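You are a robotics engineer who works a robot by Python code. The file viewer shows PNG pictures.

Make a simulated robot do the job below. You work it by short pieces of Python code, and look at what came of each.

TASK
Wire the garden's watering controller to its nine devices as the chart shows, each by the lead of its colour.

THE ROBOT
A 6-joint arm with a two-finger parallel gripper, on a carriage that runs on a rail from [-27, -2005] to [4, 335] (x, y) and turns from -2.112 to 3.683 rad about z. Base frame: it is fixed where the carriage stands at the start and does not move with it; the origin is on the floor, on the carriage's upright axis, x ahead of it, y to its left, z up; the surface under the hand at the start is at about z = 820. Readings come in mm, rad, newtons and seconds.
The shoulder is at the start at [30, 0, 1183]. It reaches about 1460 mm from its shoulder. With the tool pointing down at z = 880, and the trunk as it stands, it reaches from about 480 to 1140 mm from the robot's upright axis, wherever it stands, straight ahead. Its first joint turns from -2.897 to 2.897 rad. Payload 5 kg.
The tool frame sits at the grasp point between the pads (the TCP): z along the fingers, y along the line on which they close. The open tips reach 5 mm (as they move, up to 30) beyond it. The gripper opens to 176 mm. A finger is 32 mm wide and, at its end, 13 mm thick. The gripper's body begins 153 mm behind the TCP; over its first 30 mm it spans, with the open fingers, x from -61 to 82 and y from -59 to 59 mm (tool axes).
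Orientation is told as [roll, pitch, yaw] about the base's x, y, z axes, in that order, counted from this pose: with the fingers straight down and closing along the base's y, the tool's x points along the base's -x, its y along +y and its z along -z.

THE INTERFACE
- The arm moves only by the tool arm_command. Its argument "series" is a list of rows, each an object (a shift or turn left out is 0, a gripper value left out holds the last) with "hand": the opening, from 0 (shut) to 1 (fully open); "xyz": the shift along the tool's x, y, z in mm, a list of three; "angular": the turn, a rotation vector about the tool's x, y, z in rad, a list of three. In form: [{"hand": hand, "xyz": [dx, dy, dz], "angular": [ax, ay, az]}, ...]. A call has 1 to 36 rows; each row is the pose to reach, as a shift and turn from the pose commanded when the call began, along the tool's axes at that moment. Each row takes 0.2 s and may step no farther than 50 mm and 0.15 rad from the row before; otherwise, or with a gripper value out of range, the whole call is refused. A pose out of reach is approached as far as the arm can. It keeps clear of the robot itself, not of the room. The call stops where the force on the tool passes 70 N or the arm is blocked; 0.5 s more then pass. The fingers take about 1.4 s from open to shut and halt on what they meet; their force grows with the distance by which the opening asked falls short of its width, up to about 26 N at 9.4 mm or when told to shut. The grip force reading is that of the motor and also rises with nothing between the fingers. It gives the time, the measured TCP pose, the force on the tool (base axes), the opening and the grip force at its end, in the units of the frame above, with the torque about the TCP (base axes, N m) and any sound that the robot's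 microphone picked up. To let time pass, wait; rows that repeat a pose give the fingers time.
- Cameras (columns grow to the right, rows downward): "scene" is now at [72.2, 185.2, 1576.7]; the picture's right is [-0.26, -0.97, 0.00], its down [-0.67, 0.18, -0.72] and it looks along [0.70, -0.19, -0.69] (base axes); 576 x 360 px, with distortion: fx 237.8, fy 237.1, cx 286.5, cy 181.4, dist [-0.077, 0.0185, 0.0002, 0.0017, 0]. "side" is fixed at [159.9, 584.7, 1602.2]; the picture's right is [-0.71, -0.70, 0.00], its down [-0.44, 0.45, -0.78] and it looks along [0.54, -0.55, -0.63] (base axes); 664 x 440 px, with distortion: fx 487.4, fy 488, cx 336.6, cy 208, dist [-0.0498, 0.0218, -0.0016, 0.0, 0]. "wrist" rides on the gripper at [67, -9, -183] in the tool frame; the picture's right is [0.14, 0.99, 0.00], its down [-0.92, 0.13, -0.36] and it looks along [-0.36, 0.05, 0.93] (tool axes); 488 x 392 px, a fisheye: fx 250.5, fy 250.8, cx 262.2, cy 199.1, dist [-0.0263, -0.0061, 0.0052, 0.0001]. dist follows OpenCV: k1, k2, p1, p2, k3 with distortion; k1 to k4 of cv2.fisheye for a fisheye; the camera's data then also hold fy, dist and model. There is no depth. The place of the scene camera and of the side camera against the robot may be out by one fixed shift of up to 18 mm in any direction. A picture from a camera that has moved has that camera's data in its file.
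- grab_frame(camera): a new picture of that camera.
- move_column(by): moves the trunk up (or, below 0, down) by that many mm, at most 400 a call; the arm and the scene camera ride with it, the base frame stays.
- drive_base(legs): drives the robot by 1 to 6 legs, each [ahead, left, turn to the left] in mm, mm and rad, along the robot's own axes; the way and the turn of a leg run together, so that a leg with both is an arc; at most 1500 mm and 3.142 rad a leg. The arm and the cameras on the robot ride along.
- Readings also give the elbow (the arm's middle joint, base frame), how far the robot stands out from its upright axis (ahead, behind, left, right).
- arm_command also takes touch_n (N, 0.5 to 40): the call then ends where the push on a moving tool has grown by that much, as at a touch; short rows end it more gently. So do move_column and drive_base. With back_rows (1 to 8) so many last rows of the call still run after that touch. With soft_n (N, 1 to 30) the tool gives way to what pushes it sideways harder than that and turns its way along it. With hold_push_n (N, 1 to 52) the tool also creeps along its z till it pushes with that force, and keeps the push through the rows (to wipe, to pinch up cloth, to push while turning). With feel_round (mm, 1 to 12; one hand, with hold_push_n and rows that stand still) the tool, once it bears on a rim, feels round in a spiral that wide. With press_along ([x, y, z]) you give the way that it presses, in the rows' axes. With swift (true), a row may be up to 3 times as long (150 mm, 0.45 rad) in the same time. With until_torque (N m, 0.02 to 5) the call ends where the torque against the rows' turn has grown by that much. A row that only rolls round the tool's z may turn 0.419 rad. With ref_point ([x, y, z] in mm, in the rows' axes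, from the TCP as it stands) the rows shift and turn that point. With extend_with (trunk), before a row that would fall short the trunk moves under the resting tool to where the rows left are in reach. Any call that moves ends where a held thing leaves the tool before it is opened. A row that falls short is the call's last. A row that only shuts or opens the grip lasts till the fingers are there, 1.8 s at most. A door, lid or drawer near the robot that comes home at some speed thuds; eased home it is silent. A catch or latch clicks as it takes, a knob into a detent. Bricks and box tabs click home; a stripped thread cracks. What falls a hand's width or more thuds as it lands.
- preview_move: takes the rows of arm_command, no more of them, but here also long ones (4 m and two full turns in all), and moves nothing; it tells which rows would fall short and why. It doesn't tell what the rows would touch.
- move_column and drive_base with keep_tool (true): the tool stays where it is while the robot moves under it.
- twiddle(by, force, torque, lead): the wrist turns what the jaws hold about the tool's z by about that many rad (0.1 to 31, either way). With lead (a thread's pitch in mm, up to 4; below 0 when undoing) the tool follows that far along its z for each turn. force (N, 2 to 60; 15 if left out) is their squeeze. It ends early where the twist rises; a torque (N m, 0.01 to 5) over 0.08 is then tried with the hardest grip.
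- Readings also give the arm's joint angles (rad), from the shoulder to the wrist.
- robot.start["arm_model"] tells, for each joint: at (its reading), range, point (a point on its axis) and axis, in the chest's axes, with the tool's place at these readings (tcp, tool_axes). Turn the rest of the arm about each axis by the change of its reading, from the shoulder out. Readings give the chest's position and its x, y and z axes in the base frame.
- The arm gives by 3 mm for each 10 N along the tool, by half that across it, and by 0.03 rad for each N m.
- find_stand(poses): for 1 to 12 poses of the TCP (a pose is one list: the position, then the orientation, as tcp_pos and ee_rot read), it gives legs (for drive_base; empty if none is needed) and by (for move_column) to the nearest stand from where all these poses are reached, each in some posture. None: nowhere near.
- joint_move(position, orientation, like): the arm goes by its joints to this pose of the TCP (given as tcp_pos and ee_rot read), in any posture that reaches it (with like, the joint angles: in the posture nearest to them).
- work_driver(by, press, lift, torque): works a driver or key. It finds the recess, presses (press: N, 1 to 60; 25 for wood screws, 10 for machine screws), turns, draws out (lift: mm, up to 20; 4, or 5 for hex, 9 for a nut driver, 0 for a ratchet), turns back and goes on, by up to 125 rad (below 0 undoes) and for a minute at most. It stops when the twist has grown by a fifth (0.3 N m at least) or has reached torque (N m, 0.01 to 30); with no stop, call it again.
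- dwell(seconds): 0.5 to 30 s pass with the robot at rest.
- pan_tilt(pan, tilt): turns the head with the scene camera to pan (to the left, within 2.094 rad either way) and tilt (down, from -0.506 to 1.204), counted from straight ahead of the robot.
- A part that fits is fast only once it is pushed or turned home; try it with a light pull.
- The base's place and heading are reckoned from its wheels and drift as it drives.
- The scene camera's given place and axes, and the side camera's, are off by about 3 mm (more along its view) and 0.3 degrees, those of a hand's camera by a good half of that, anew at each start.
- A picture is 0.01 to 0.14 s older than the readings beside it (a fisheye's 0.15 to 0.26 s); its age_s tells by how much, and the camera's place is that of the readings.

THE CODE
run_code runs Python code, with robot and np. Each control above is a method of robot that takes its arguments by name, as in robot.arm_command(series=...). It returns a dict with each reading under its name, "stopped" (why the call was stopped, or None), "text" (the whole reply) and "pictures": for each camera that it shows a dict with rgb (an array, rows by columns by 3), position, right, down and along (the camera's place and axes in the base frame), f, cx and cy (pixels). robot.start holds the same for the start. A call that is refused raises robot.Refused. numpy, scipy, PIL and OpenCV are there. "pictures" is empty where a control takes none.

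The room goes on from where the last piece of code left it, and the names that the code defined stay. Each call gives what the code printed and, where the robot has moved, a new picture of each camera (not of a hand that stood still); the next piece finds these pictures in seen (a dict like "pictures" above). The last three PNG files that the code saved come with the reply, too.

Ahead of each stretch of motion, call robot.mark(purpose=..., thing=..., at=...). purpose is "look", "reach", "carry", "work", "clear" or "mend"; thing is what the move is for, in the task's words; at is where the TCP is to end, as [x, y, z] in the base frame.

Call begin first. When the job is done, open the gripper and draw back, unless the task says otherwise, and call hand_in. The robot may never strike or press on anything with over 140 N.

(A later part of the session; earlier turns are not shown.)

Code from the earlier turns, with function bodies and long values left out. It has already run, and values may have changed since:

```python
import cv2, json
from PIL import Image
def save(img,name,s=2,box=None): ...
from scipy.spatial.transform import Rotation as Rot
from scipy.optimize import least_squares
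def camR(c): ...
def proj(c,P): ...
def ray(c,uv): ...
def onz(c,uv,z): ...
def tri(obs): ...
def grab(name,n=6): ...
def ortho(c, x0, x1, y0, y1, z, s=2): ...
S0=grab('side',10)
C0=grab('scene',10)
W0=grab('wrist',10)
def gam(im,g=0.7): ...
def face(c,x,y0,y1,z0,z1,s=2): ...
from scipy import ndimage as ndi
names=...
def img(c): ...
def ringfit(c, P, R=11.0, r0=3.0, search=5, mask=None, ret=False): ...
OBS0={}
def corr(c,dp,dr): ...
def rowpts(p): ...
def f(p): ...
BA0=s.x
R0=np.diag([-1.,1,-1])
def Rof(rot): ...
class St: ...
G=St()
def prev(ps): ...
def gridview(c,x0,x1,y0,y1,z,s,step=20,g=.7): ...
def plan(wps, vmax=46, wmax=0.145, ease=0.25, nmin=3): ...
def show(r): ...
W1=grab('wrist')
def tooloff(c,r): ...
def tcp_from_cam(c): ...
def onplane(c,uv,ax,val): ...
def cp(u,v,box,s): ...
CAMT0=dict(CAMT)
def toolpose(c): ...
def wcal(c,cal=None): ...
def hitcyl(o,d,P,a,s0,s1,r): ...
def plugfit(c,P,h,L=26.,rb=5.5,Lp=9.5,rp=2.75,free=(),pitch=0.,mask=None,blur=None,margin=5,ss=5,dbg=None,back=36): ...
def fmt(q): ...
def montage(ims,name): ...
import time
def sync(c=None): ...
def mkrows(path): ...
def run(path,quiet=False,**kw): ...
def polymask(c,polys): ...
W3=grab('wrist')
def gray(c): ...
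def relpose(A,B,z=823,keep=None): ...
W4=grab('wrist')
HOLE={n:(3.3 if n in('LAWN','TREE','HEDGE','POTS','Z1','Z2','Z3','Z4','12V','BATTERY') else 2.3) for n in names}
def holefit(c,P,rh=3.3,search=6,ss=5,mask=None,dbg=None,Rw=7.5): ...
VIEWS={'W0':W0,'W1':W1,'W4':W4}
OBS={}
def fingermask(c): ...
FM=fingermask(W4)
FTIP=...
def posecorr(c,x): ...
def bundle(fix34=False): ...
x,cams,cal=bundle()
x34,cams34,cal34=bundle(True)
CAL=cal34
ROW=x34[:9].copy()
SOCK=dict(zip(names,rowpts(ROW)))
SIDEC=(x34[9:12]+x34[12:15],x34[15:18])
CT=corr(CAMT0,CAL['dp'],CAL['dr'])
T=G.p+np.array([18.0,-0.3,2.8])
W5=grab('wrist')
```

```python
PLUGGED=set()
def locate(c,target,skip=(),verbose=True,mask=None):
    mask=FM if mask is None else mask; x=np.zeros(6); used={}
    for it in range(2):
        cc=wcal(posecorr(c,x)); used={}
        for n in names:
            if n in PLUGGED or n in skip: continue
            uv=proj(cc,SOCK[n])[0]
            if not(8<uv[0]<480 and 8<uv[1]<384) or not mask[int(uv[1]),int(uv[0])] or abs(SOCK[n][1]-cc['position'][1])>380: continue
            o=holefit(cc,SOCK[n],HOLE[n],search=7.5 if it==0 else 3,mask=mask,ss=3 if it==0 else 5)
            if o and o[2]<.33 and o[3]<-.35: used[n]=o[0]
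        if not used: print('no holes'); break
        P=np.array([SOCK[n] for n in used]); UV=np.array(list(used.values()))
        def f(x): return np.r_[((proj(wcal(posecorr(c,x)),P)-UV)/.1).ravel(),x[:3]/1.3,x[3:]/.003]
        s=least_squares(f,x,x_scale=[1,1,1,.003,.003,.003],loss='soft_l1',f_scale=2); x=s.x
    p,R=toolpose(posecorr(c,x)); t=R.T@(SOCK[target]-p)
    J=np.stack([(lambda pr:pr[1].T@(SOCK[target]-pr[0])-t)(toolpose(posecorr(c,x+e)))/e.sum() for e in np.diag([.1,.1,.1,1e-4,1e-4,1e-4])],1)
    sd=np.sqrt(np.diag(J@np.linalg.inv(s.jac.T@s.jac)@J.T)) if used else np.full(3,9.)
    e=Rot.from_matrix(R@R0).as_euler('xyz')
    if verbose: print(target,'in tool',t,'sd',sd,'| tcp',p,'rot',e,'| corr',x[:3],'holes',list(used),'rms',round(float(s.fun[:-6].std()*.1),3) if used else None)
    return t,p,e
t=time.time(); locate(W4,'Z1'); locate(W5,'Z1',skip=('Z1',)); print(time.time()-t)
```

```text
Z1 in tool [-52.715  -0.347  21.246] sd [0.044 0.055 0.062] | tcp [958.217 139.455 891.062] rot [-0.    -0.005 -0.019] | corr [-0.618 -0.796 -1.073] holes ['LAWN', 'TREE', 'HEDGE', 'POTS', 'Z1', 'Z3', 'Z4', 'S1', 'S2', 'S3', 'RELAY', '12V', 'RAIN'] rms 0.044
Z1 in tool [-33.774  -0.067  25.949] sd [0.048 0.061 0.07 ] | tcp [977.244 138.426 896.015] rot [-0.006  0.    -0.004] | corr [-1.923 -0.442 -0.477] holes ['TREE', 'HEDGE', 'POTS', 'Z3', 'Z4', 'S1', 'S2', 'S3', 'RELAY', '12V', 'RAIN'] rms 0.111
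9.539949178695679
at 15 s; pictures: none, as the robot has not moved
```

```python
p0=G.p+[0,0,-0.7]
robot.mark(purpose='work',thing="push the green plug into Z1",at=(p0+[10,0,0]).tolist())
r=run([[*(p0+[d,0,0]),-0.005,0] for d in np.arange(1,15,1.5)],touch_n=10)
W6=grab('wrist'); locate(W6,'Z1',skip=('Z1',))
save(gam(W6['rgb']),'b.png',14,(235,165,285,255))
```

```text
t17.4 tcp[983.6, 138.5, 895.0] rot[0.002, -0.002, -0.007] F[1.8, -0.1, -1.0] T[-0.05, -0.01, -0.04] gap11.5 grip25.4 aim[992.5, 138.2, 896.1, -0.005] stop:stopped in row 8: the force on the tool changed by as much as was asked; the commanded pose now lies on the row's line, as far along as the tool got
Z1 in tool [-27.036  -0.114  25.427] sd [0.046 0.065 0.07 ] | tcp [983.86  138.22  895.362] rot [ 0.003 -0.005 -0.004] | corr [-1.458  1.362  0.319] holes ['TREE', 'HEDGE', 'POTS', 'Z3', 'Z4', 'S1', 'S2', 'S3', 'RELAY', '12V'] rms 0.034
at 17 s; pictures: scene, wrist, side, b.png
```

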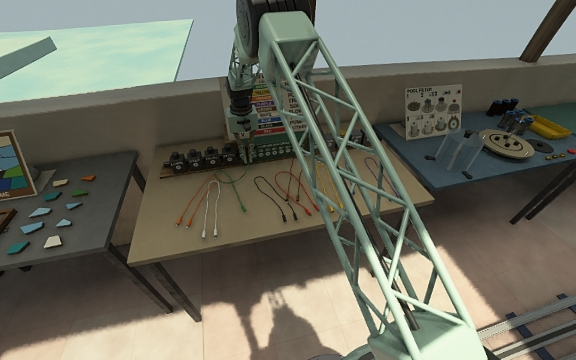

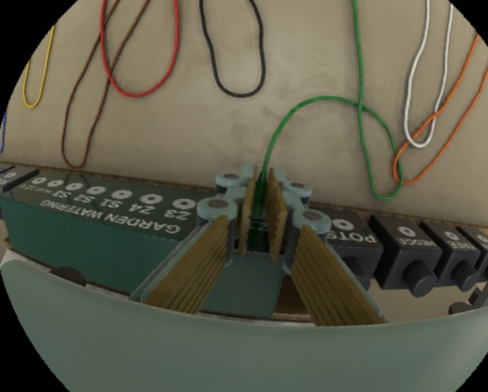

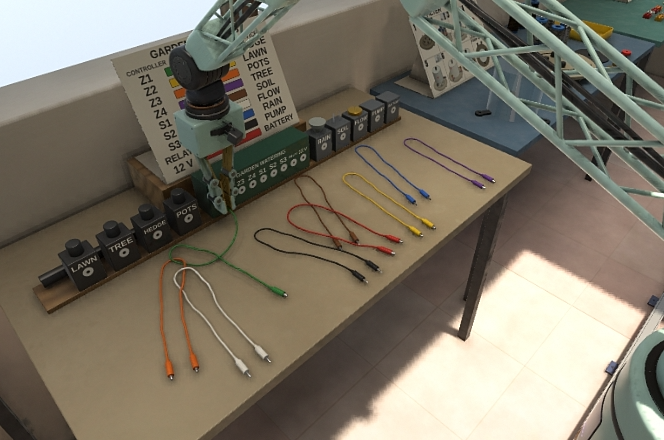

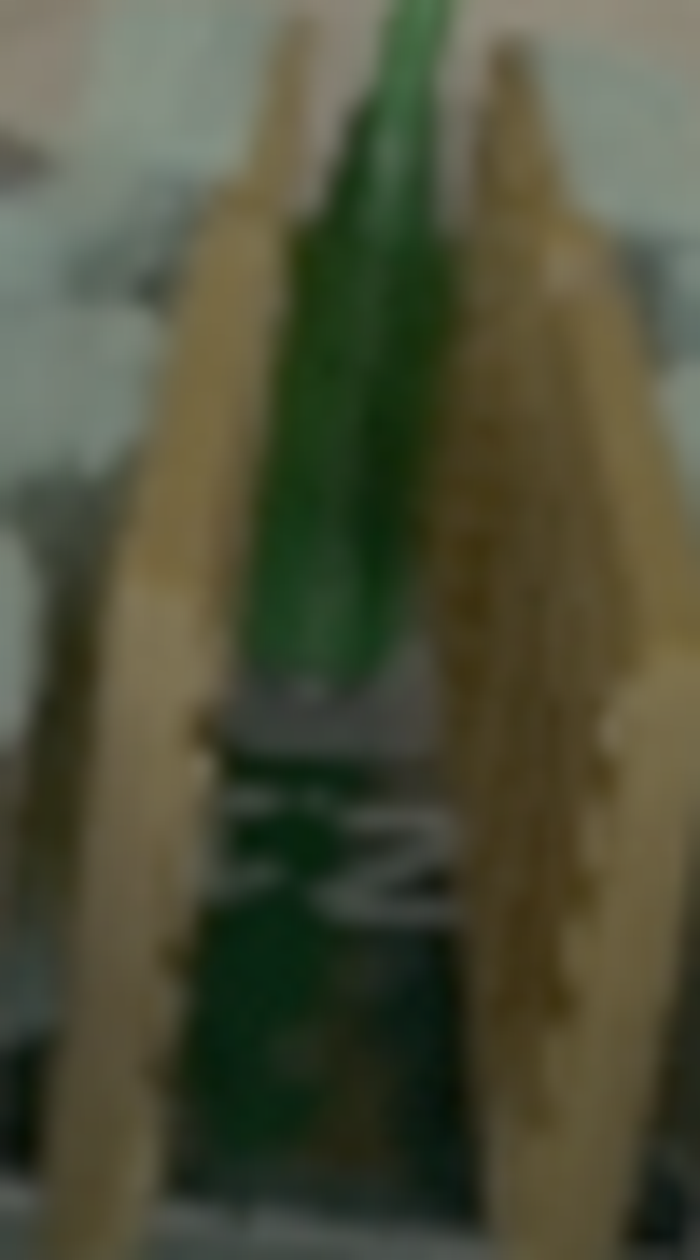

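```python
G.p=np.array([984.3,138.2,896.1]); G.yaw=-0.005; G.R=Rof([0,0,-0.005]); p0=G.p.copy()
r=run([[*(p0+[d,0,0]),-0.005,0] for d in (1.5,3,4,5,6,6.5,6.5,6.5)],touch_n=26)
W7=grab('wrist'); locate(W7,'Z1',skip=('Z1',))
save(gam(W7['rgb']),'b.png',14,(235,165,285,255))
```

```text
t19.1 tcp[986.8, 137.2, 894.6] rot[0.001, 0.004, -0.01] F[-9.7, -3.7, 2.5] T[-0.1, 0.1, -0.08] gap11.5 grip25.5 aim[990.8, 138.2, 896.1, -0.005] stop:None
   ['mean force: [-9.19, -3.25, 2.7]', 'heard: snap']
Z1 in tool [-24.13   -0.08   25.524] sd [0.046 0.066 0.071] | tcp [986.928 138.301 895.626] rot [-0.     0.002 -0.006] | corr [-0.519 -0.045  1.138] holes ['TREE', 'HEDGE', 'POTS', 'Z3', 'Z4', 'S1', 'S2', 'S3', 'RELAY', '12V'] rms 0.062
at 19 s; pictures: scene, wrist, side, b.png
```

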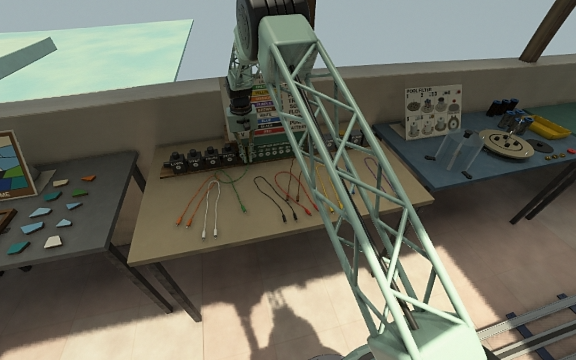

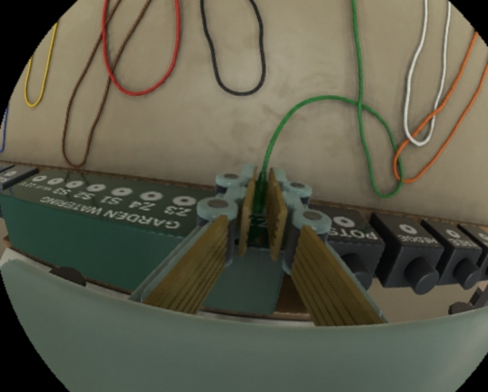

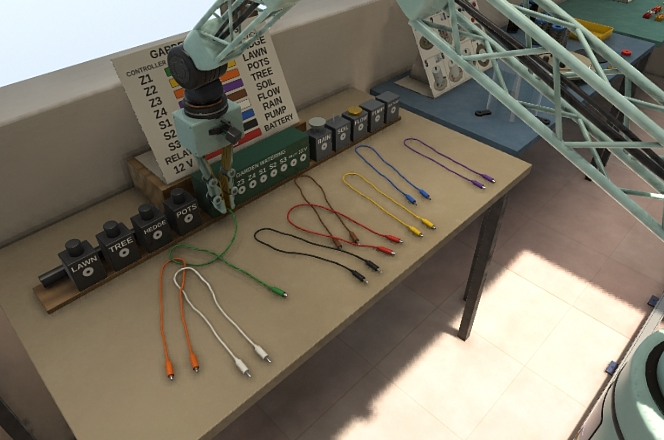

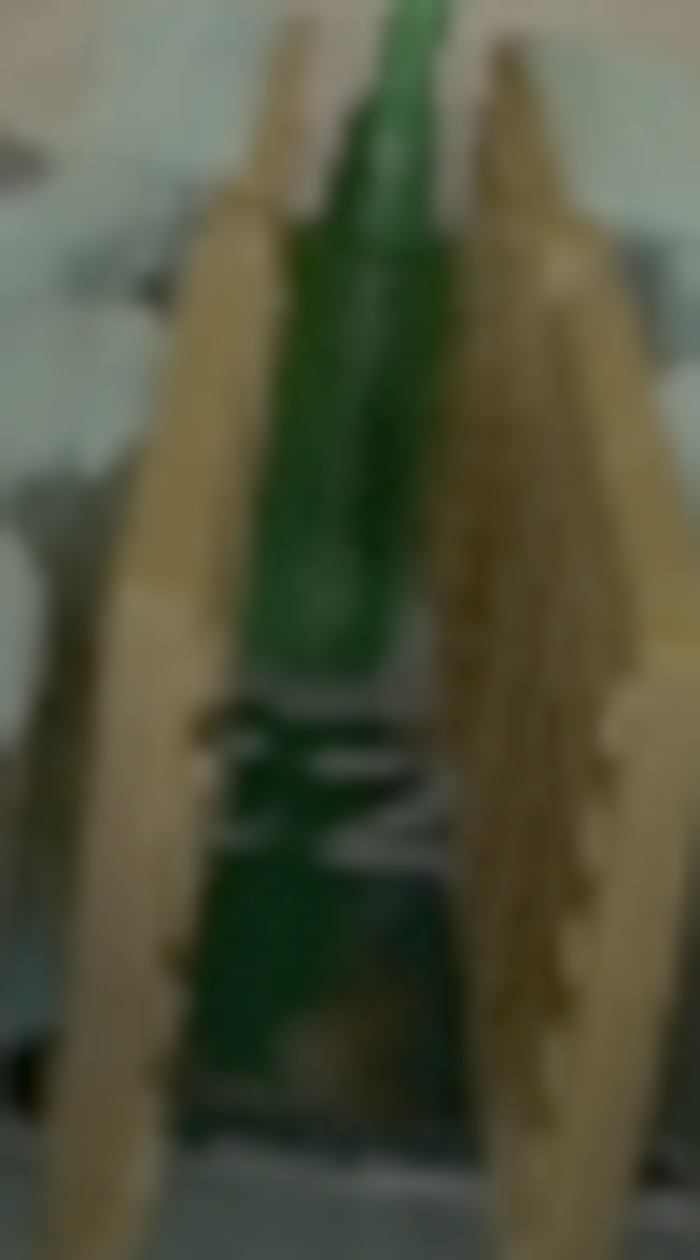

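```python
p0=G.p.copy()
robot.mark(purpose='work',thing="light pull on the green plug in Z1",at=(p0+[-4,0,0]).tolist())
r=run([[*(p0+[d,0,0]),-0.005,0] for d in (-2.2,-4,-4,-4)])
W8=grab('wrist'); locate(W8,'Z1',skip=('Z1',))
```

```text
t20.0 tcp[986.5, 137.1, 894.3] rot[0.004, -0.008, -0.008] F[2.5, -1.5, 1.1] T[-0.05, -0.08, -0.09] gap11.5 grip25.6 aim[986.8, 138.2, 896.1, -0.005] stop:None
   ['mean force: [2.22, -1.75, 1.74]']
Z1 in tool [-24.183  -0.066  25.473] sd [0.045 0.065 0.07 ] | tcp [986.635 138.203 895.346] rot [ 0.002 -0.008 -0.004] | corr [-0.938  0.402  0.698] holes ['TREE', 'HEDGE', 'POTS', 'Z3', 'Z4', 'S1', 'S2', 'S3', 'RELAY', '12V'] rms 0.052
at 20 s; pictures: scene, wrist, side
```

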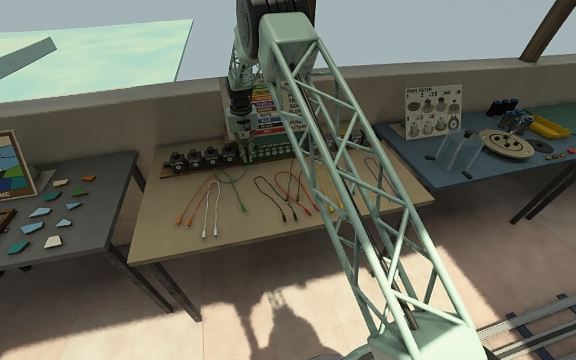

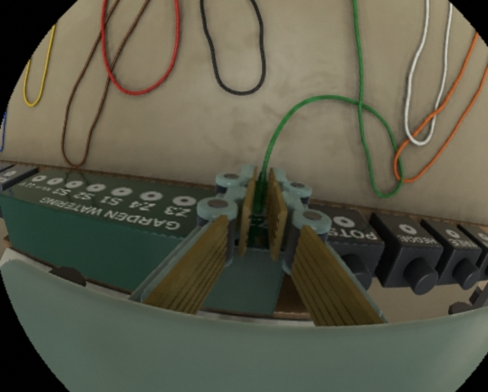

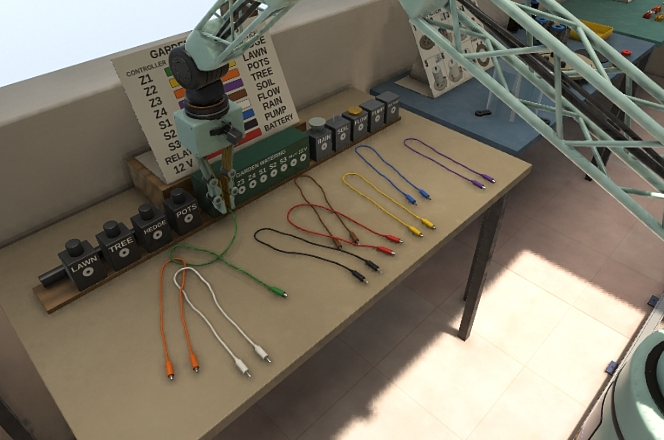

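```python
PLUGGED.add('Z1')
def scal(c): return corr(c,*SIDEC)
t=time.time(); D=[]
W1c=cams34['W1']
KIND={'barrel':dict(L=26.,rb=5.6,Lp=9.,rp=2.75),'jack':dict(L=26.,rb=5.6,Lp=14.,rp=1.75)}
INIT={'greenR':(752,154,216,'barrel'),'orangeL':(716,460,160,'barrel'),'orangeR':(697,420,160,'barrel'),'whiteL':(622,360,178,'jack'),'whiteR':(620,316,178,'jack'),'blackL':(623,48,182,'jack'),'blackR':(621,3,178,'jack')}
for k,(x,y,h,kd) in INIT.items():
    a=plugfit(W1c,[x,y,825.7],np.radians(h),**KIND[kd],ss=3,margin=3.5,dbg=D); b=plugfit(scal(S0),[x,y,825.7],np.radians(h),**KIND[kd],ss=4,dbg=D)
    print(k,[round(float(a[j]),2) for j in('x','y','h','rel')],[round(float(b[j]),2) for j in('x','y','h','rel')],round(a['x']-b['x'],1),round(a['y']-b['y'],1))
print(time.time()-t)
montage(D[:6],'a.png'); montage(D[6:],'b.png')
S8=grab('side'); Image.fromarray(gridview(scal(S8),680,800,130,250,825.7,6,10)).save('c.png')
```

```text
greenR [753.56, 155.39, 3.78, 0.26] [751.09, 154.91, 3.83, 0.25] 2.5 0.5
orangeL [717.62, 455.0, 2.8, 0.27] [713.03, 461.21, 2.76, 0.3] 4.6 -6.2
orangeR [698.88, 415.46, 2.82, 0.28] [694.27, 420.47, 2.79, 0.27] 4.6 -5.0
whiteL [627.53, 359.64, 3.06, 0.24] [623.28, 361.27, 3.06, 0.21] 4.2 -1.6
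whiteR [626.1, 316.57, 3.09, 0.22] [621.42, 317.86, 3.08, 0.25] 4.7 -1.3
blackL [627.36, 52.47, 3.11, 0.15] [622.53, 51.16, 3.12, 0.28] 4.8 1.3
blackR [621.52, 2.1, 3.04, 0.47] [621.68, 7.44, 3.12, 0.31] -0.2 -5.3
45.713974475860596
at 20 s; pictures: c.png
```

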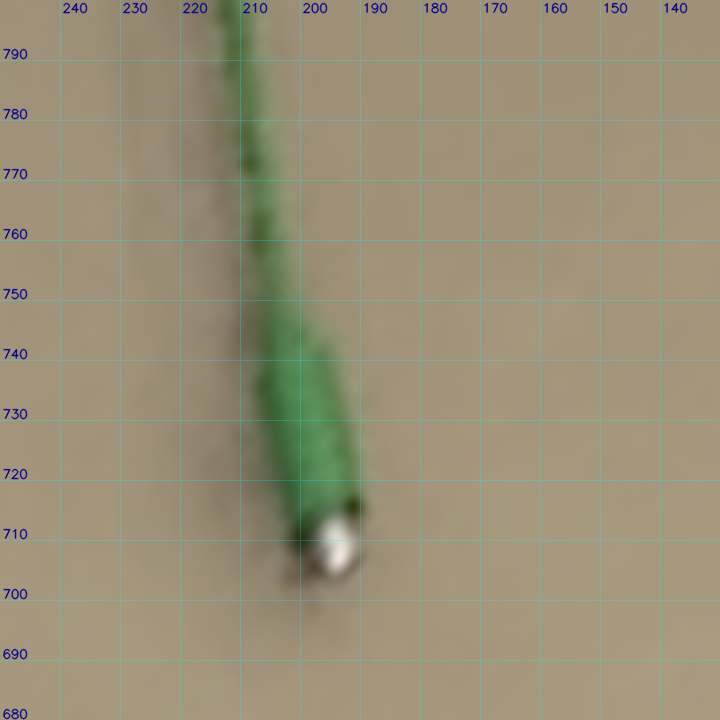

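```python
HOV=884; ZG=851.0; FRONT=23.0; OPEN=0.16
def yawfor(h,xy,prefer=None,lim=2.97):
    az=np.arctan2(xy[1],xy[0]-30); c=[]
    for y in (h%(2*np.pi),h%(2*np.pi)-2*np.pi):
        yy=np.clip(y,az-lim,az+lim); c.append((abs(yy-y),yy))
    if prefer: return c[0][1] if prefer>0 else c[1][1]
    return min(c,key=lambda t:(round(t[0],3),abs(t[1])))[1]
def release():
    robot.mark(purpose='clear',thing='the seated plug',at=(G.p+[-8,0,30]).tolist())
    return [[*G.p,G.yaw,0.125]]
def leave_and_hover(front,h,thing,prefer=None,opening=OPEN,zc=945,rel=True):
    a=np.array([np.cos(h),np.sin(h)]); xy=np.array(front)-FRONT*a; yaw=yawfor(h,xy,prefer)
    p=G.p.copy(); y0=G.yaw
    if rel:
        robot.mark(purpose='clear',thing='the seated plug',at=(p+[-3,0,18]).tolist())
        run([[*p,y0,0.125],[*(p+[-1,0,6]),y0,0.125],[*(p+[-4,0,19]),y0,0.125]],quiet=True); p=G.p.copy()
    w1=np.array([p[0]-45,p[1]+.08*(xy[1]-p[1]),zc-6]); w2=np.r_[w1[:2]+.8*(xy-w1[:2]),zc-12]
    path=plan([[*w1,y0+.06*(yaw-y0),.135],[*w2,y0+.85*(yaw-y0),opening],[*xy,HOV,yaw,opening]])
    robot.mark(purpose='reach',thing=thing,at=[*xy,HOV])
    r=run(path); print('rows',len(path),'yaw',round(yaw,3),'plug heading',round(h,3),'q7',r['joint angles'][-1]); return r
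save(gam(W4['rgb']),'a.png',12,(345,95,465,230))
r=leave_and_hover((716,196),np.radians(191),"green lead's second plug",prefer=1)
Wh=grab('wrist'); Sh=grab('side')
save(gam(Wh['rgb']),'b.png',6,(170,110,360,275)); save(gam(Sh['rgb']),'c.png',8,(140,170,300,310))
```

```text
t27.2 tcp[739.1, 198.5, 881.7] rot[0.0, -0.002, -3.041] F[0.2, 0.2, 0.4] T[0.03, 0.1, 0.01] gap27.8 grip0.1 aim[738.577, 200.389, 884.0, 3.246] stop:None
rows 25 yaw 3.246 plug heading 3.334 q7 -2.971
at 27 s; pictures: scene, wrist, side, a.png, b.png, c.png
```

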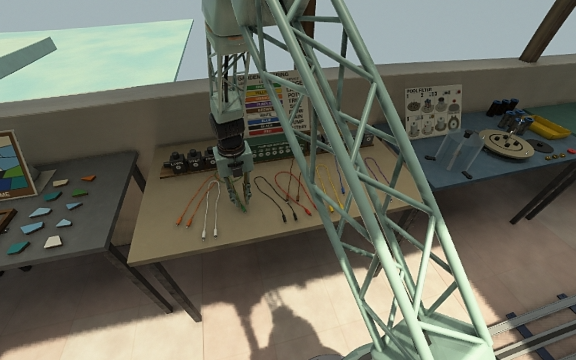

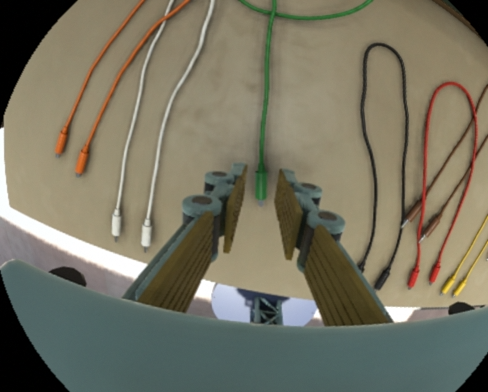

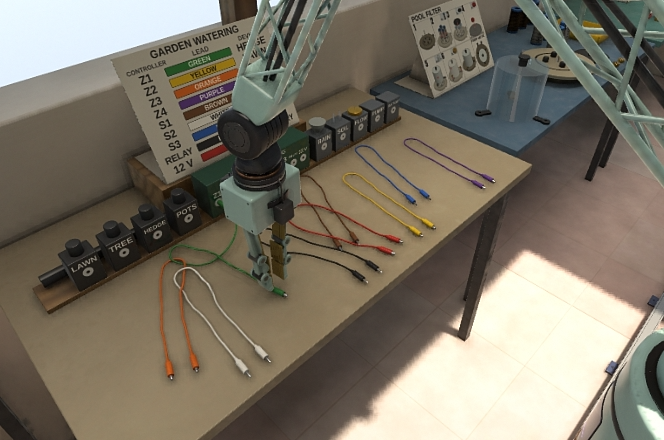

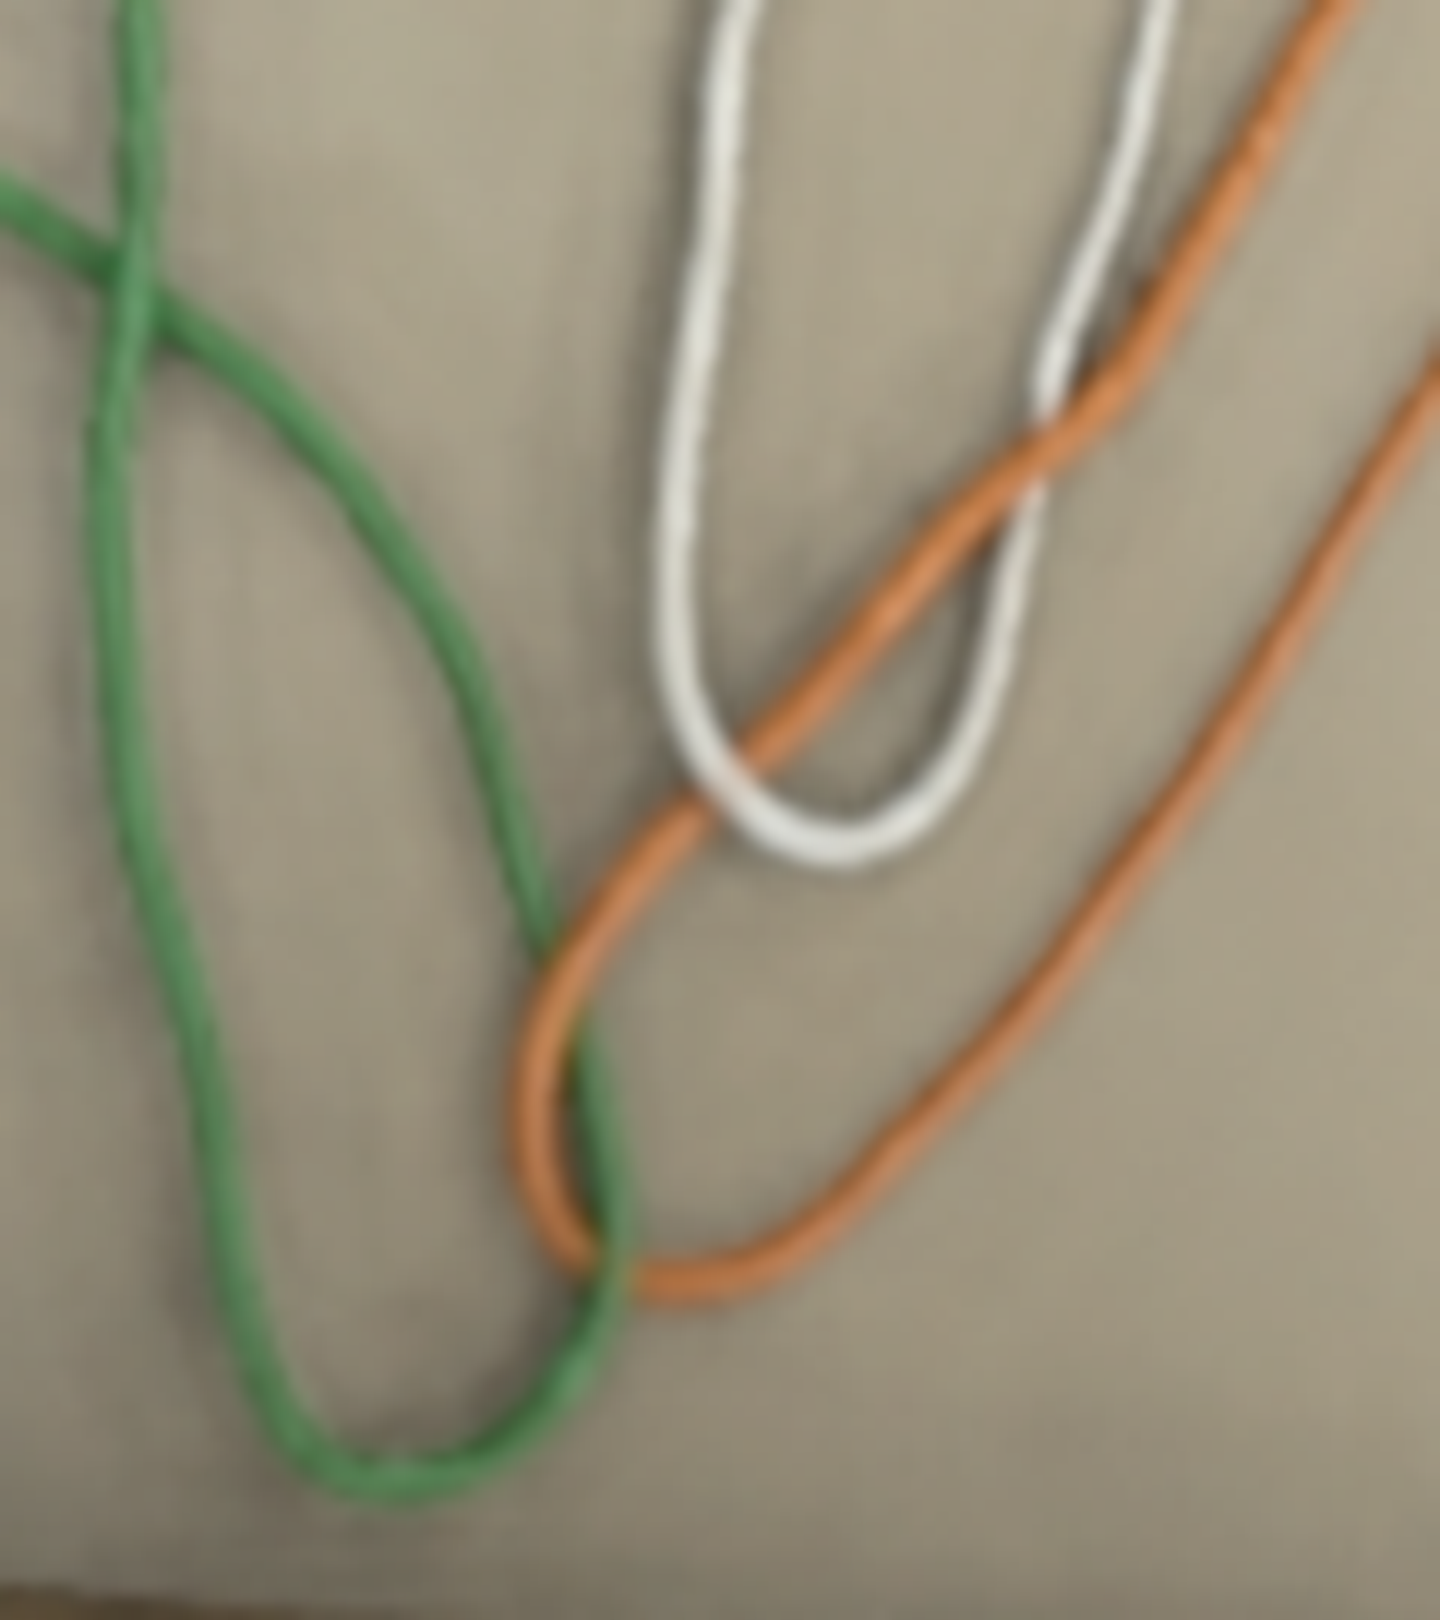

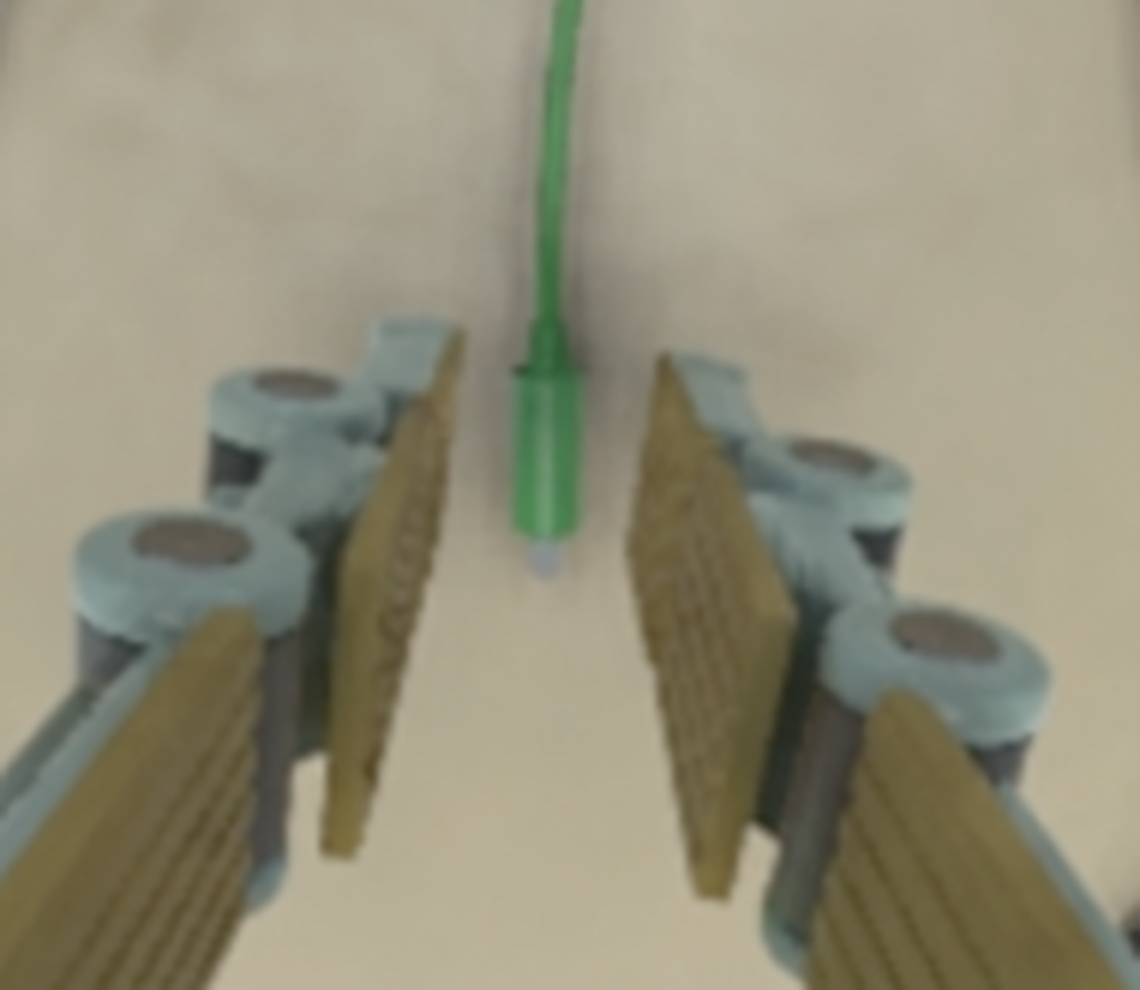

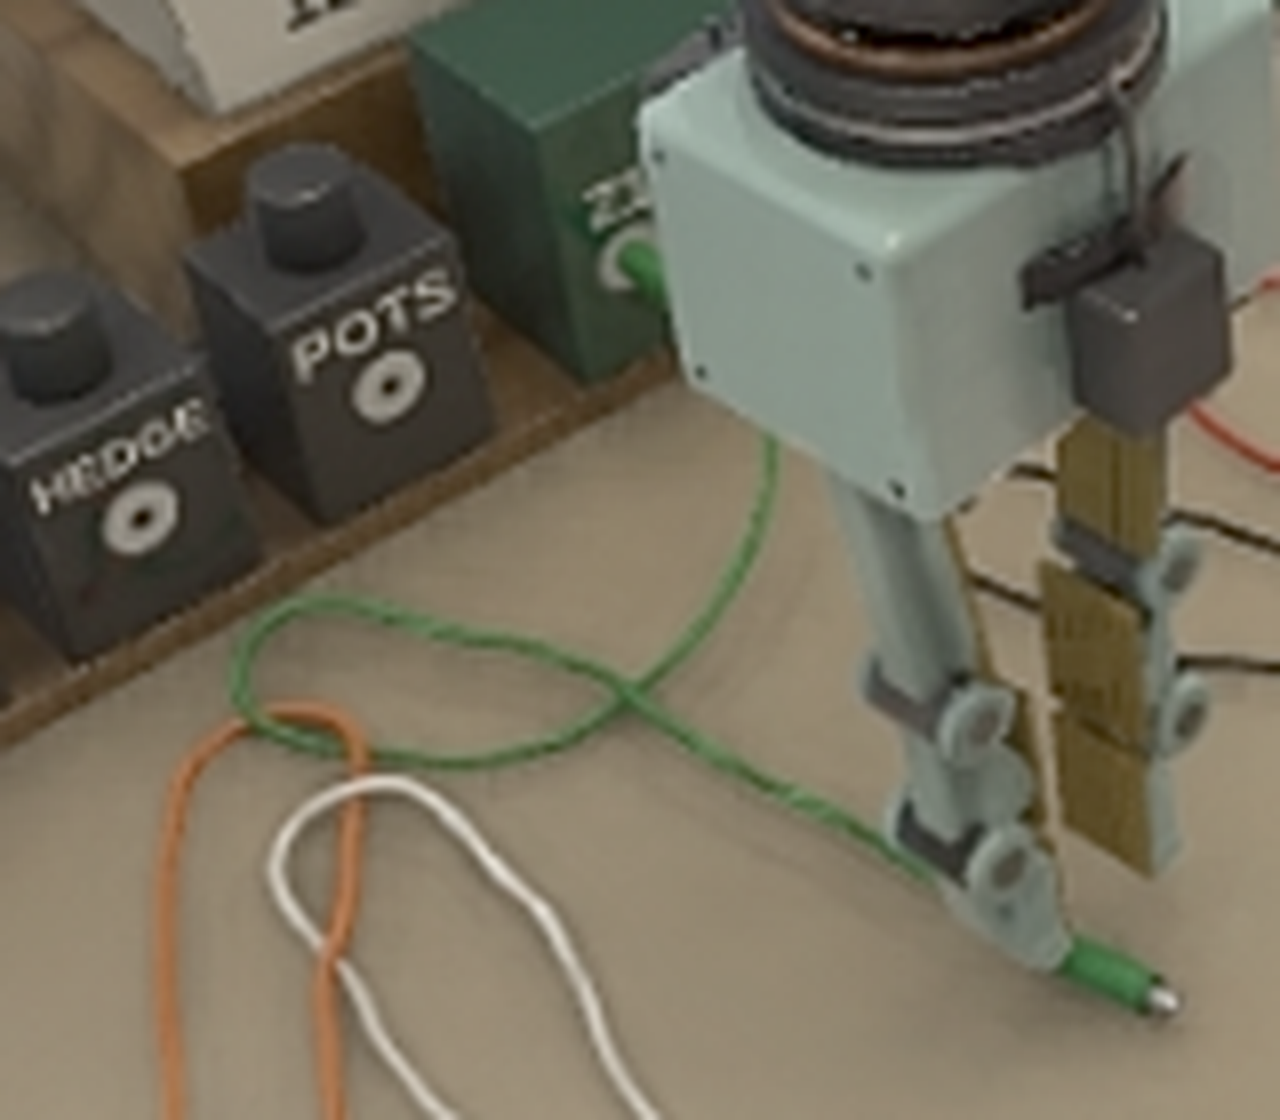

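```python
ZP=824.5   # plug axis height as the wrist camera sees it
def fit_hover(c,front,h,kind,dbg=None,**kw):
    cc=wcal(c); q=plugfit(cc,[*front,ZP],h,**KIND[kind],ss=3,margin=3.2,dbg=dbg,**kw)
    p,R=toolpose(c); t=R.T@(np.array([q['x'],q['y'],q['z']])-p); e=Rot.from_matrix(R@R0).as_euler('xyz')
    dh=(q['h']-e[2]+np.pi)%(2*np.pi)-np.pi
    print('front',round(q['x'],1),round(q['y'],1),'h',round(q['h'],3),'rel',round(q['rel'],2),'in tool',t,'dh',round(dh,3),'tcp(cam)',p)
    return q,t,dh
def grip_target(t,dh,lim=2.98,front=FRONT):
    # t: body front in the tool frame, dh: plug heading less tool yaw
    az=np.arctan2(G.p[1],G.p[0]-30); yaw=np.clip(G.yaw+dh,az-lim,az+lim)
    F=G.p+Rof([0,0,G.yaw])@t; h=G.yaw+dh; mid=F[:2]-15*np.array([np.cos(h),np.sin(h)])
    xy=mid-(front-15)*np.array([np.cos(yaw),np.sin(yaw)]); return xy,yaw
def descend_grip(xy,yaw,thing,z=ZG,close=True):
    robot.mark(purpose='reach',thing=thing,at=[*xy,z]); z0=G.p[2]; o=G.hand
    f=lambda k:[*(G.p[:2]+k*(xy-G.p[:2]))]
    rows=[[*f(.6),z0-.2*(z0-z),G.yaw+.6*(yaw-G.yaw),o],[*xy,z0-.55*(z0-z),yaw,o],[*xy,z+5,yaw,o],[*xy,z+1.2,yaw,o],[*xy,z,yaw,o]]
    if close: rows.append([*xy,z,yaw,0])
    return run(rows)
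D=[]; q,t,dh=fit_hover(Wh,(716,196),3.33,'barrel',D); xy,yaw=grip_target(t,dh); print(xy,yaw)
if q['rel']<.35 and np.hypot(*(xy-G.p[:2]))<8:
    r=descend_grip(xy,yaw,"green lead's second plug",z=851.8)
    Wg=grab('wrist'); print(toolpose(Wg)[0])
    save(gam(Wg['rgb']),'b.png',14,(235,155,285,235))
montage(D,'a.png')
```

```text
front 716.2 194.0 h 3.341 rel 0.29 in tool [-22.569   2.505  57.841] dh 0.094 tcp(cam) [738.564 198.974 882.256]
[739.045 199.415] 3.255607054239629
t29.1 tcp[739.2, 198.7, 850.3] rot[0.002, -0.001, -3.03] F[-0.4, 1.1, -0.2] T[0.0, -0.04, 0.0] gap11.5 grip25.4 aim[739.045, 199.415, 851.8, 3.256] stop:None
[739.07  197.877 849.33 ]
at 29 s; pictures: scene, wrist, side, b.png, a.png
```

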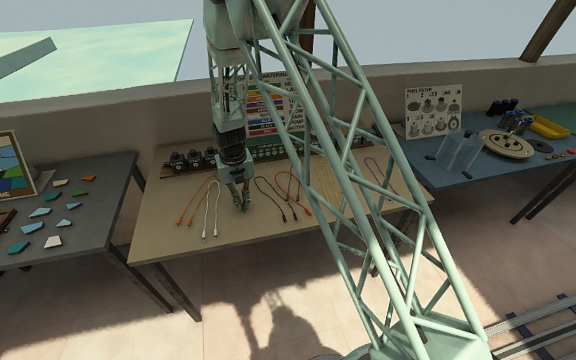

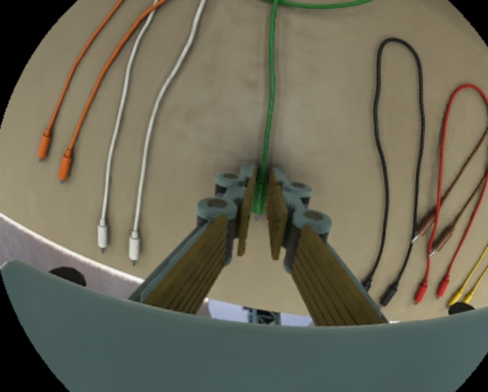

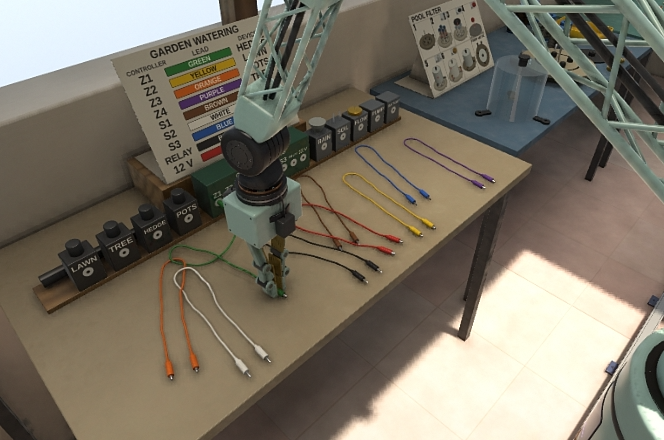

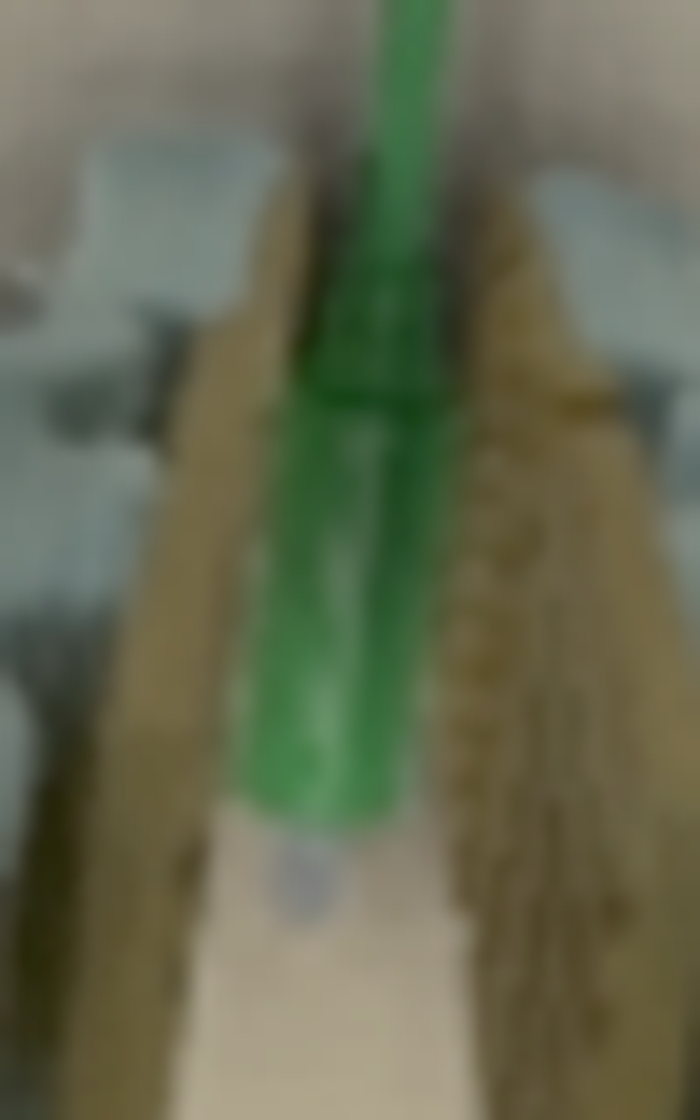

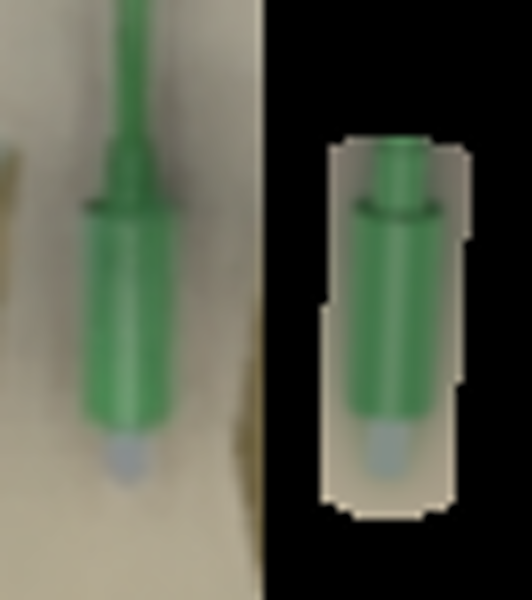

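```python
YAW0=-0.009; ZI=896.0; ZT=25.4
def inhand(c,kind='barrel'):
    # body's front edge along the tool's x, from the colour step on the plug's top line
    xs=np.arange(-14,-34,-.1); pr=[]
    for y in(-3.5,-2.5,2.5,3.5,0):
        uv=proj(CT,np.c_[xs,np.full(len(xs),y),np.full(len(xs),ZT-np.sqrt(5.6**2-y*y))]); I=img(c)
        pr.append(np.stack([ndi.map_coordinates(I[...,k],[uv[:,1],uv[:,0]],order=3) for k in range(3)],1))
    g=sum(np.linalg.norm(ndi.gaussian_filter1d(p,4,axis=0,order=1),axis=1) for p in pr); g[:40]=0; g[-50:]=0
    return float(xs[g.argmax()])
print('front edge: first',inhand(W3),inhand(W4),'second',inhand(Wg))
def carry(sock,front,kind,thing,via=None,zc=915,gap=7,**kw):
    S=SOCK[sock]; d=-front+KIND[kind]['Lp']+gap; n=np.array([np.cos(YAW0),np.sin(YAW0)]); E=S[:2]-d*n
    p=G.p.copy(); y0=G.yaw; pre=E-30*n
    if via is None: via=[(.45,p[:2]+.42*(pre-p[:2])+np.array([-25,np.sign(y0)*30]),zc)]
    w=[[*(p[:2]+.015*(pre-p[:2])),p[2]+32,y0+.04*(YAW0-y0),0]]+[[*xy,z,y0+k*(YAW0-y0),0] for k,xy,z in via]
    l=np.array(w[-1][:2]); w+=[[*(pre-35*n+.18*(l-pre)*[0,1]),ZI+5,y0+.92*(YAW0-y0),0],[*pre,ZI,YAW0,0]]
    path=plan(w,nmin=3); 
    path=np.vstack([plan(w+[[*E,ZI,YAW0,0]]),[[*E,ZI,YAW0,0]]]); path[-2,0]=.65*path[-1,0]+.35*path[-3,0]
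    robot.mark(purpose='carry',thing=thing,at=[*E,ZI])
    return path
fr=inhand(Wg)
path=carry('HEDGE',fr,'barrel',"green lead's second plug to HEDGE"); print(np.round(path[:,:4],2))
```

```text
front edge: first -24.499999999999964 -24.499999999999964 second -25.19999999999996
[[740.25 199.94 868.43   3.2 ]
 [743.54 202.   886.52   3.07]
 [747.89 206.64 893.22   2.93]
 [752.76 213.45 898.85   2.8 ]
 [758.09 221.84 903.5    2.66]
 [763.84 231.21 907.24   2.52]
 [769.97 240.96 910.15   2.38]
 [776.44 250.5  912.3    2.24]
 [783.2  259.24 913.78   2.1 ]
 [790.21 266.57 914.65   1.96]
 [797.44 271.91 914.99   1.82]
 [804.83 275.35 914.9    1.68]
 [812.43 278.29 914.48   1.54]
 [820.31 280.86 913.77   1.4 ]
 [828.55 283.13 912.8    1.26]
 [837.25 285.18 911.6    1.12]
 [846.47 287.09 910.2    0.98]
 [856.31 288.92 908.64   0.84]
 [866.84 290.76 906.95   0.7 ]
 [878.15 292.68 905.17   0.56]
 [890.32 294.76 903.32   0.42]
 [903.44 297.06 901.44   0.29]
 [915.72 299.66 899.18   0.15]
 [933.08 302.41 896.33   0.01]
 [961.55 302.62 896.    -0.01]
 [968.14 302.45 896.    -0.01]
 [971.68 302.45 896.    -0.01]]
at 29 s; pictures: none, as the robot has not moved
```

```python
r=run(path)
Wp=grab('wrist'); t,p,e=locate(Wp,'HEDGE'); print('front',inhand(Wp),'err',p-G.p)
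save(gam(Wp['rgb']),'a.png',12,(225,160,295,250))
```

```text
t34.9 tcp[970.2, 303.0, 894.7] rot[0.0, -0.004, -0.009] F[-0.4, 0.0, 0.0] T[0.02, 0.03, -0.01] gap11.5 grip25.8 aim[971.684, 302.445, 896.0, -0.009] stop:None
HEDGE in tool [-44.305  -0.101  23.98 ] sd [0.066 0.07  0.103] | tcp [968.477 302.458 893.852] rot [-0.002 -0.004 -0.005] | corr [-2.644 -0.274 -0.73 ] holes ['LAWN', 'TREE', 'HEDGE', 'POTS', 'Z2', 'Z3', 'Z4', 'S2'] rms 0.064
front -24.599999999999962 err [-3.206  0.013 -2.148]
at 35 s; pictures: scene, wrist, side, a.png
```

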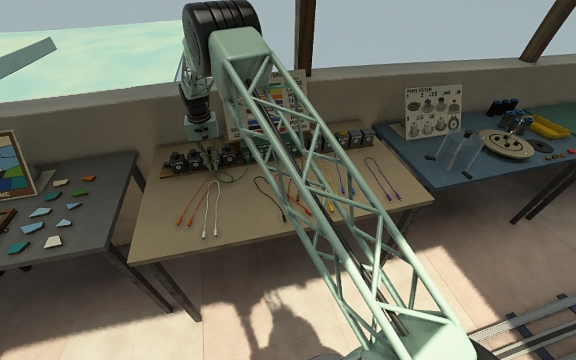

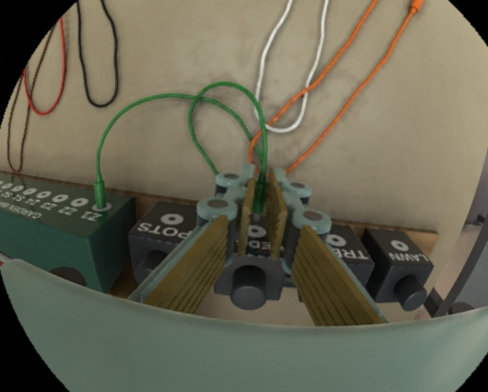

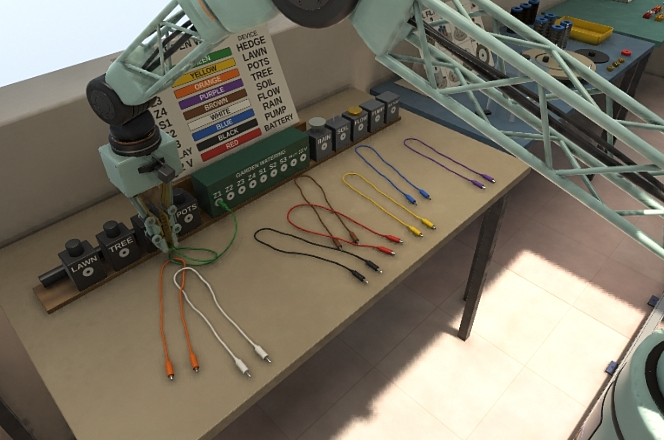

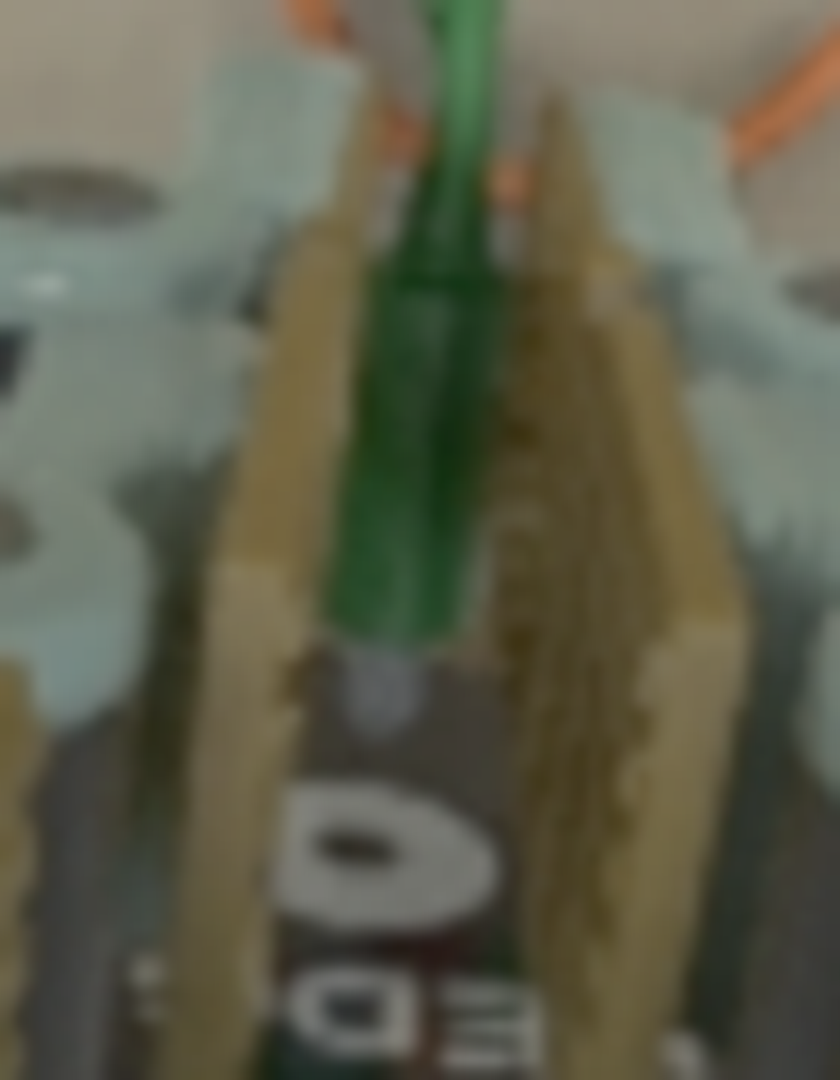

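```python
robot.mark(purpose='work',thing="push the green plug into HEDGE",at=(G.p+[22,0,1]).tolist())
p0=G.p.copy(); r=run([[*(p0+[3.5,-.1,.7]),YAW0,0],[*(p0+[6,-.15,.7]),YAW0,0],[*(p0+[7,-.15,.7]),YAW0,0]])
Wp=grab('wrist'); t,p,e=locate(Wp,'HEDGE',skip=('HEDGE',)); print('err',p-G.p)
save(gam(Wp['rgb']),'a.png',12,(225,160,295,250))
```

```text
t35.9 tcp[978.6, 301.4, 895.7] rot[0.0, -0.002, -0.009] F[0.5, -0.9, -0.6] T[0.03, 0.05, -0.03] gap11.5 grip25.7 aim[978.684, 302.295, 896.7, -0.009] stop:None
HEDGE in tool [-37.      0.134  26.132] sd [0.066 0.086 0.104] | tcp [975.848 302.216 896.143] rot [-0.002 -0.001 -0.006] | corr [-2.363  0.557  1.467] holes ['LAWN', 'TREE', 'POTS', 'Z2', 'Z3', 'Z4'] rms 0.042
err [-2.836 -0.079 -0.557]
at 36 s; pictures: scene, wrist, side, a.png
```

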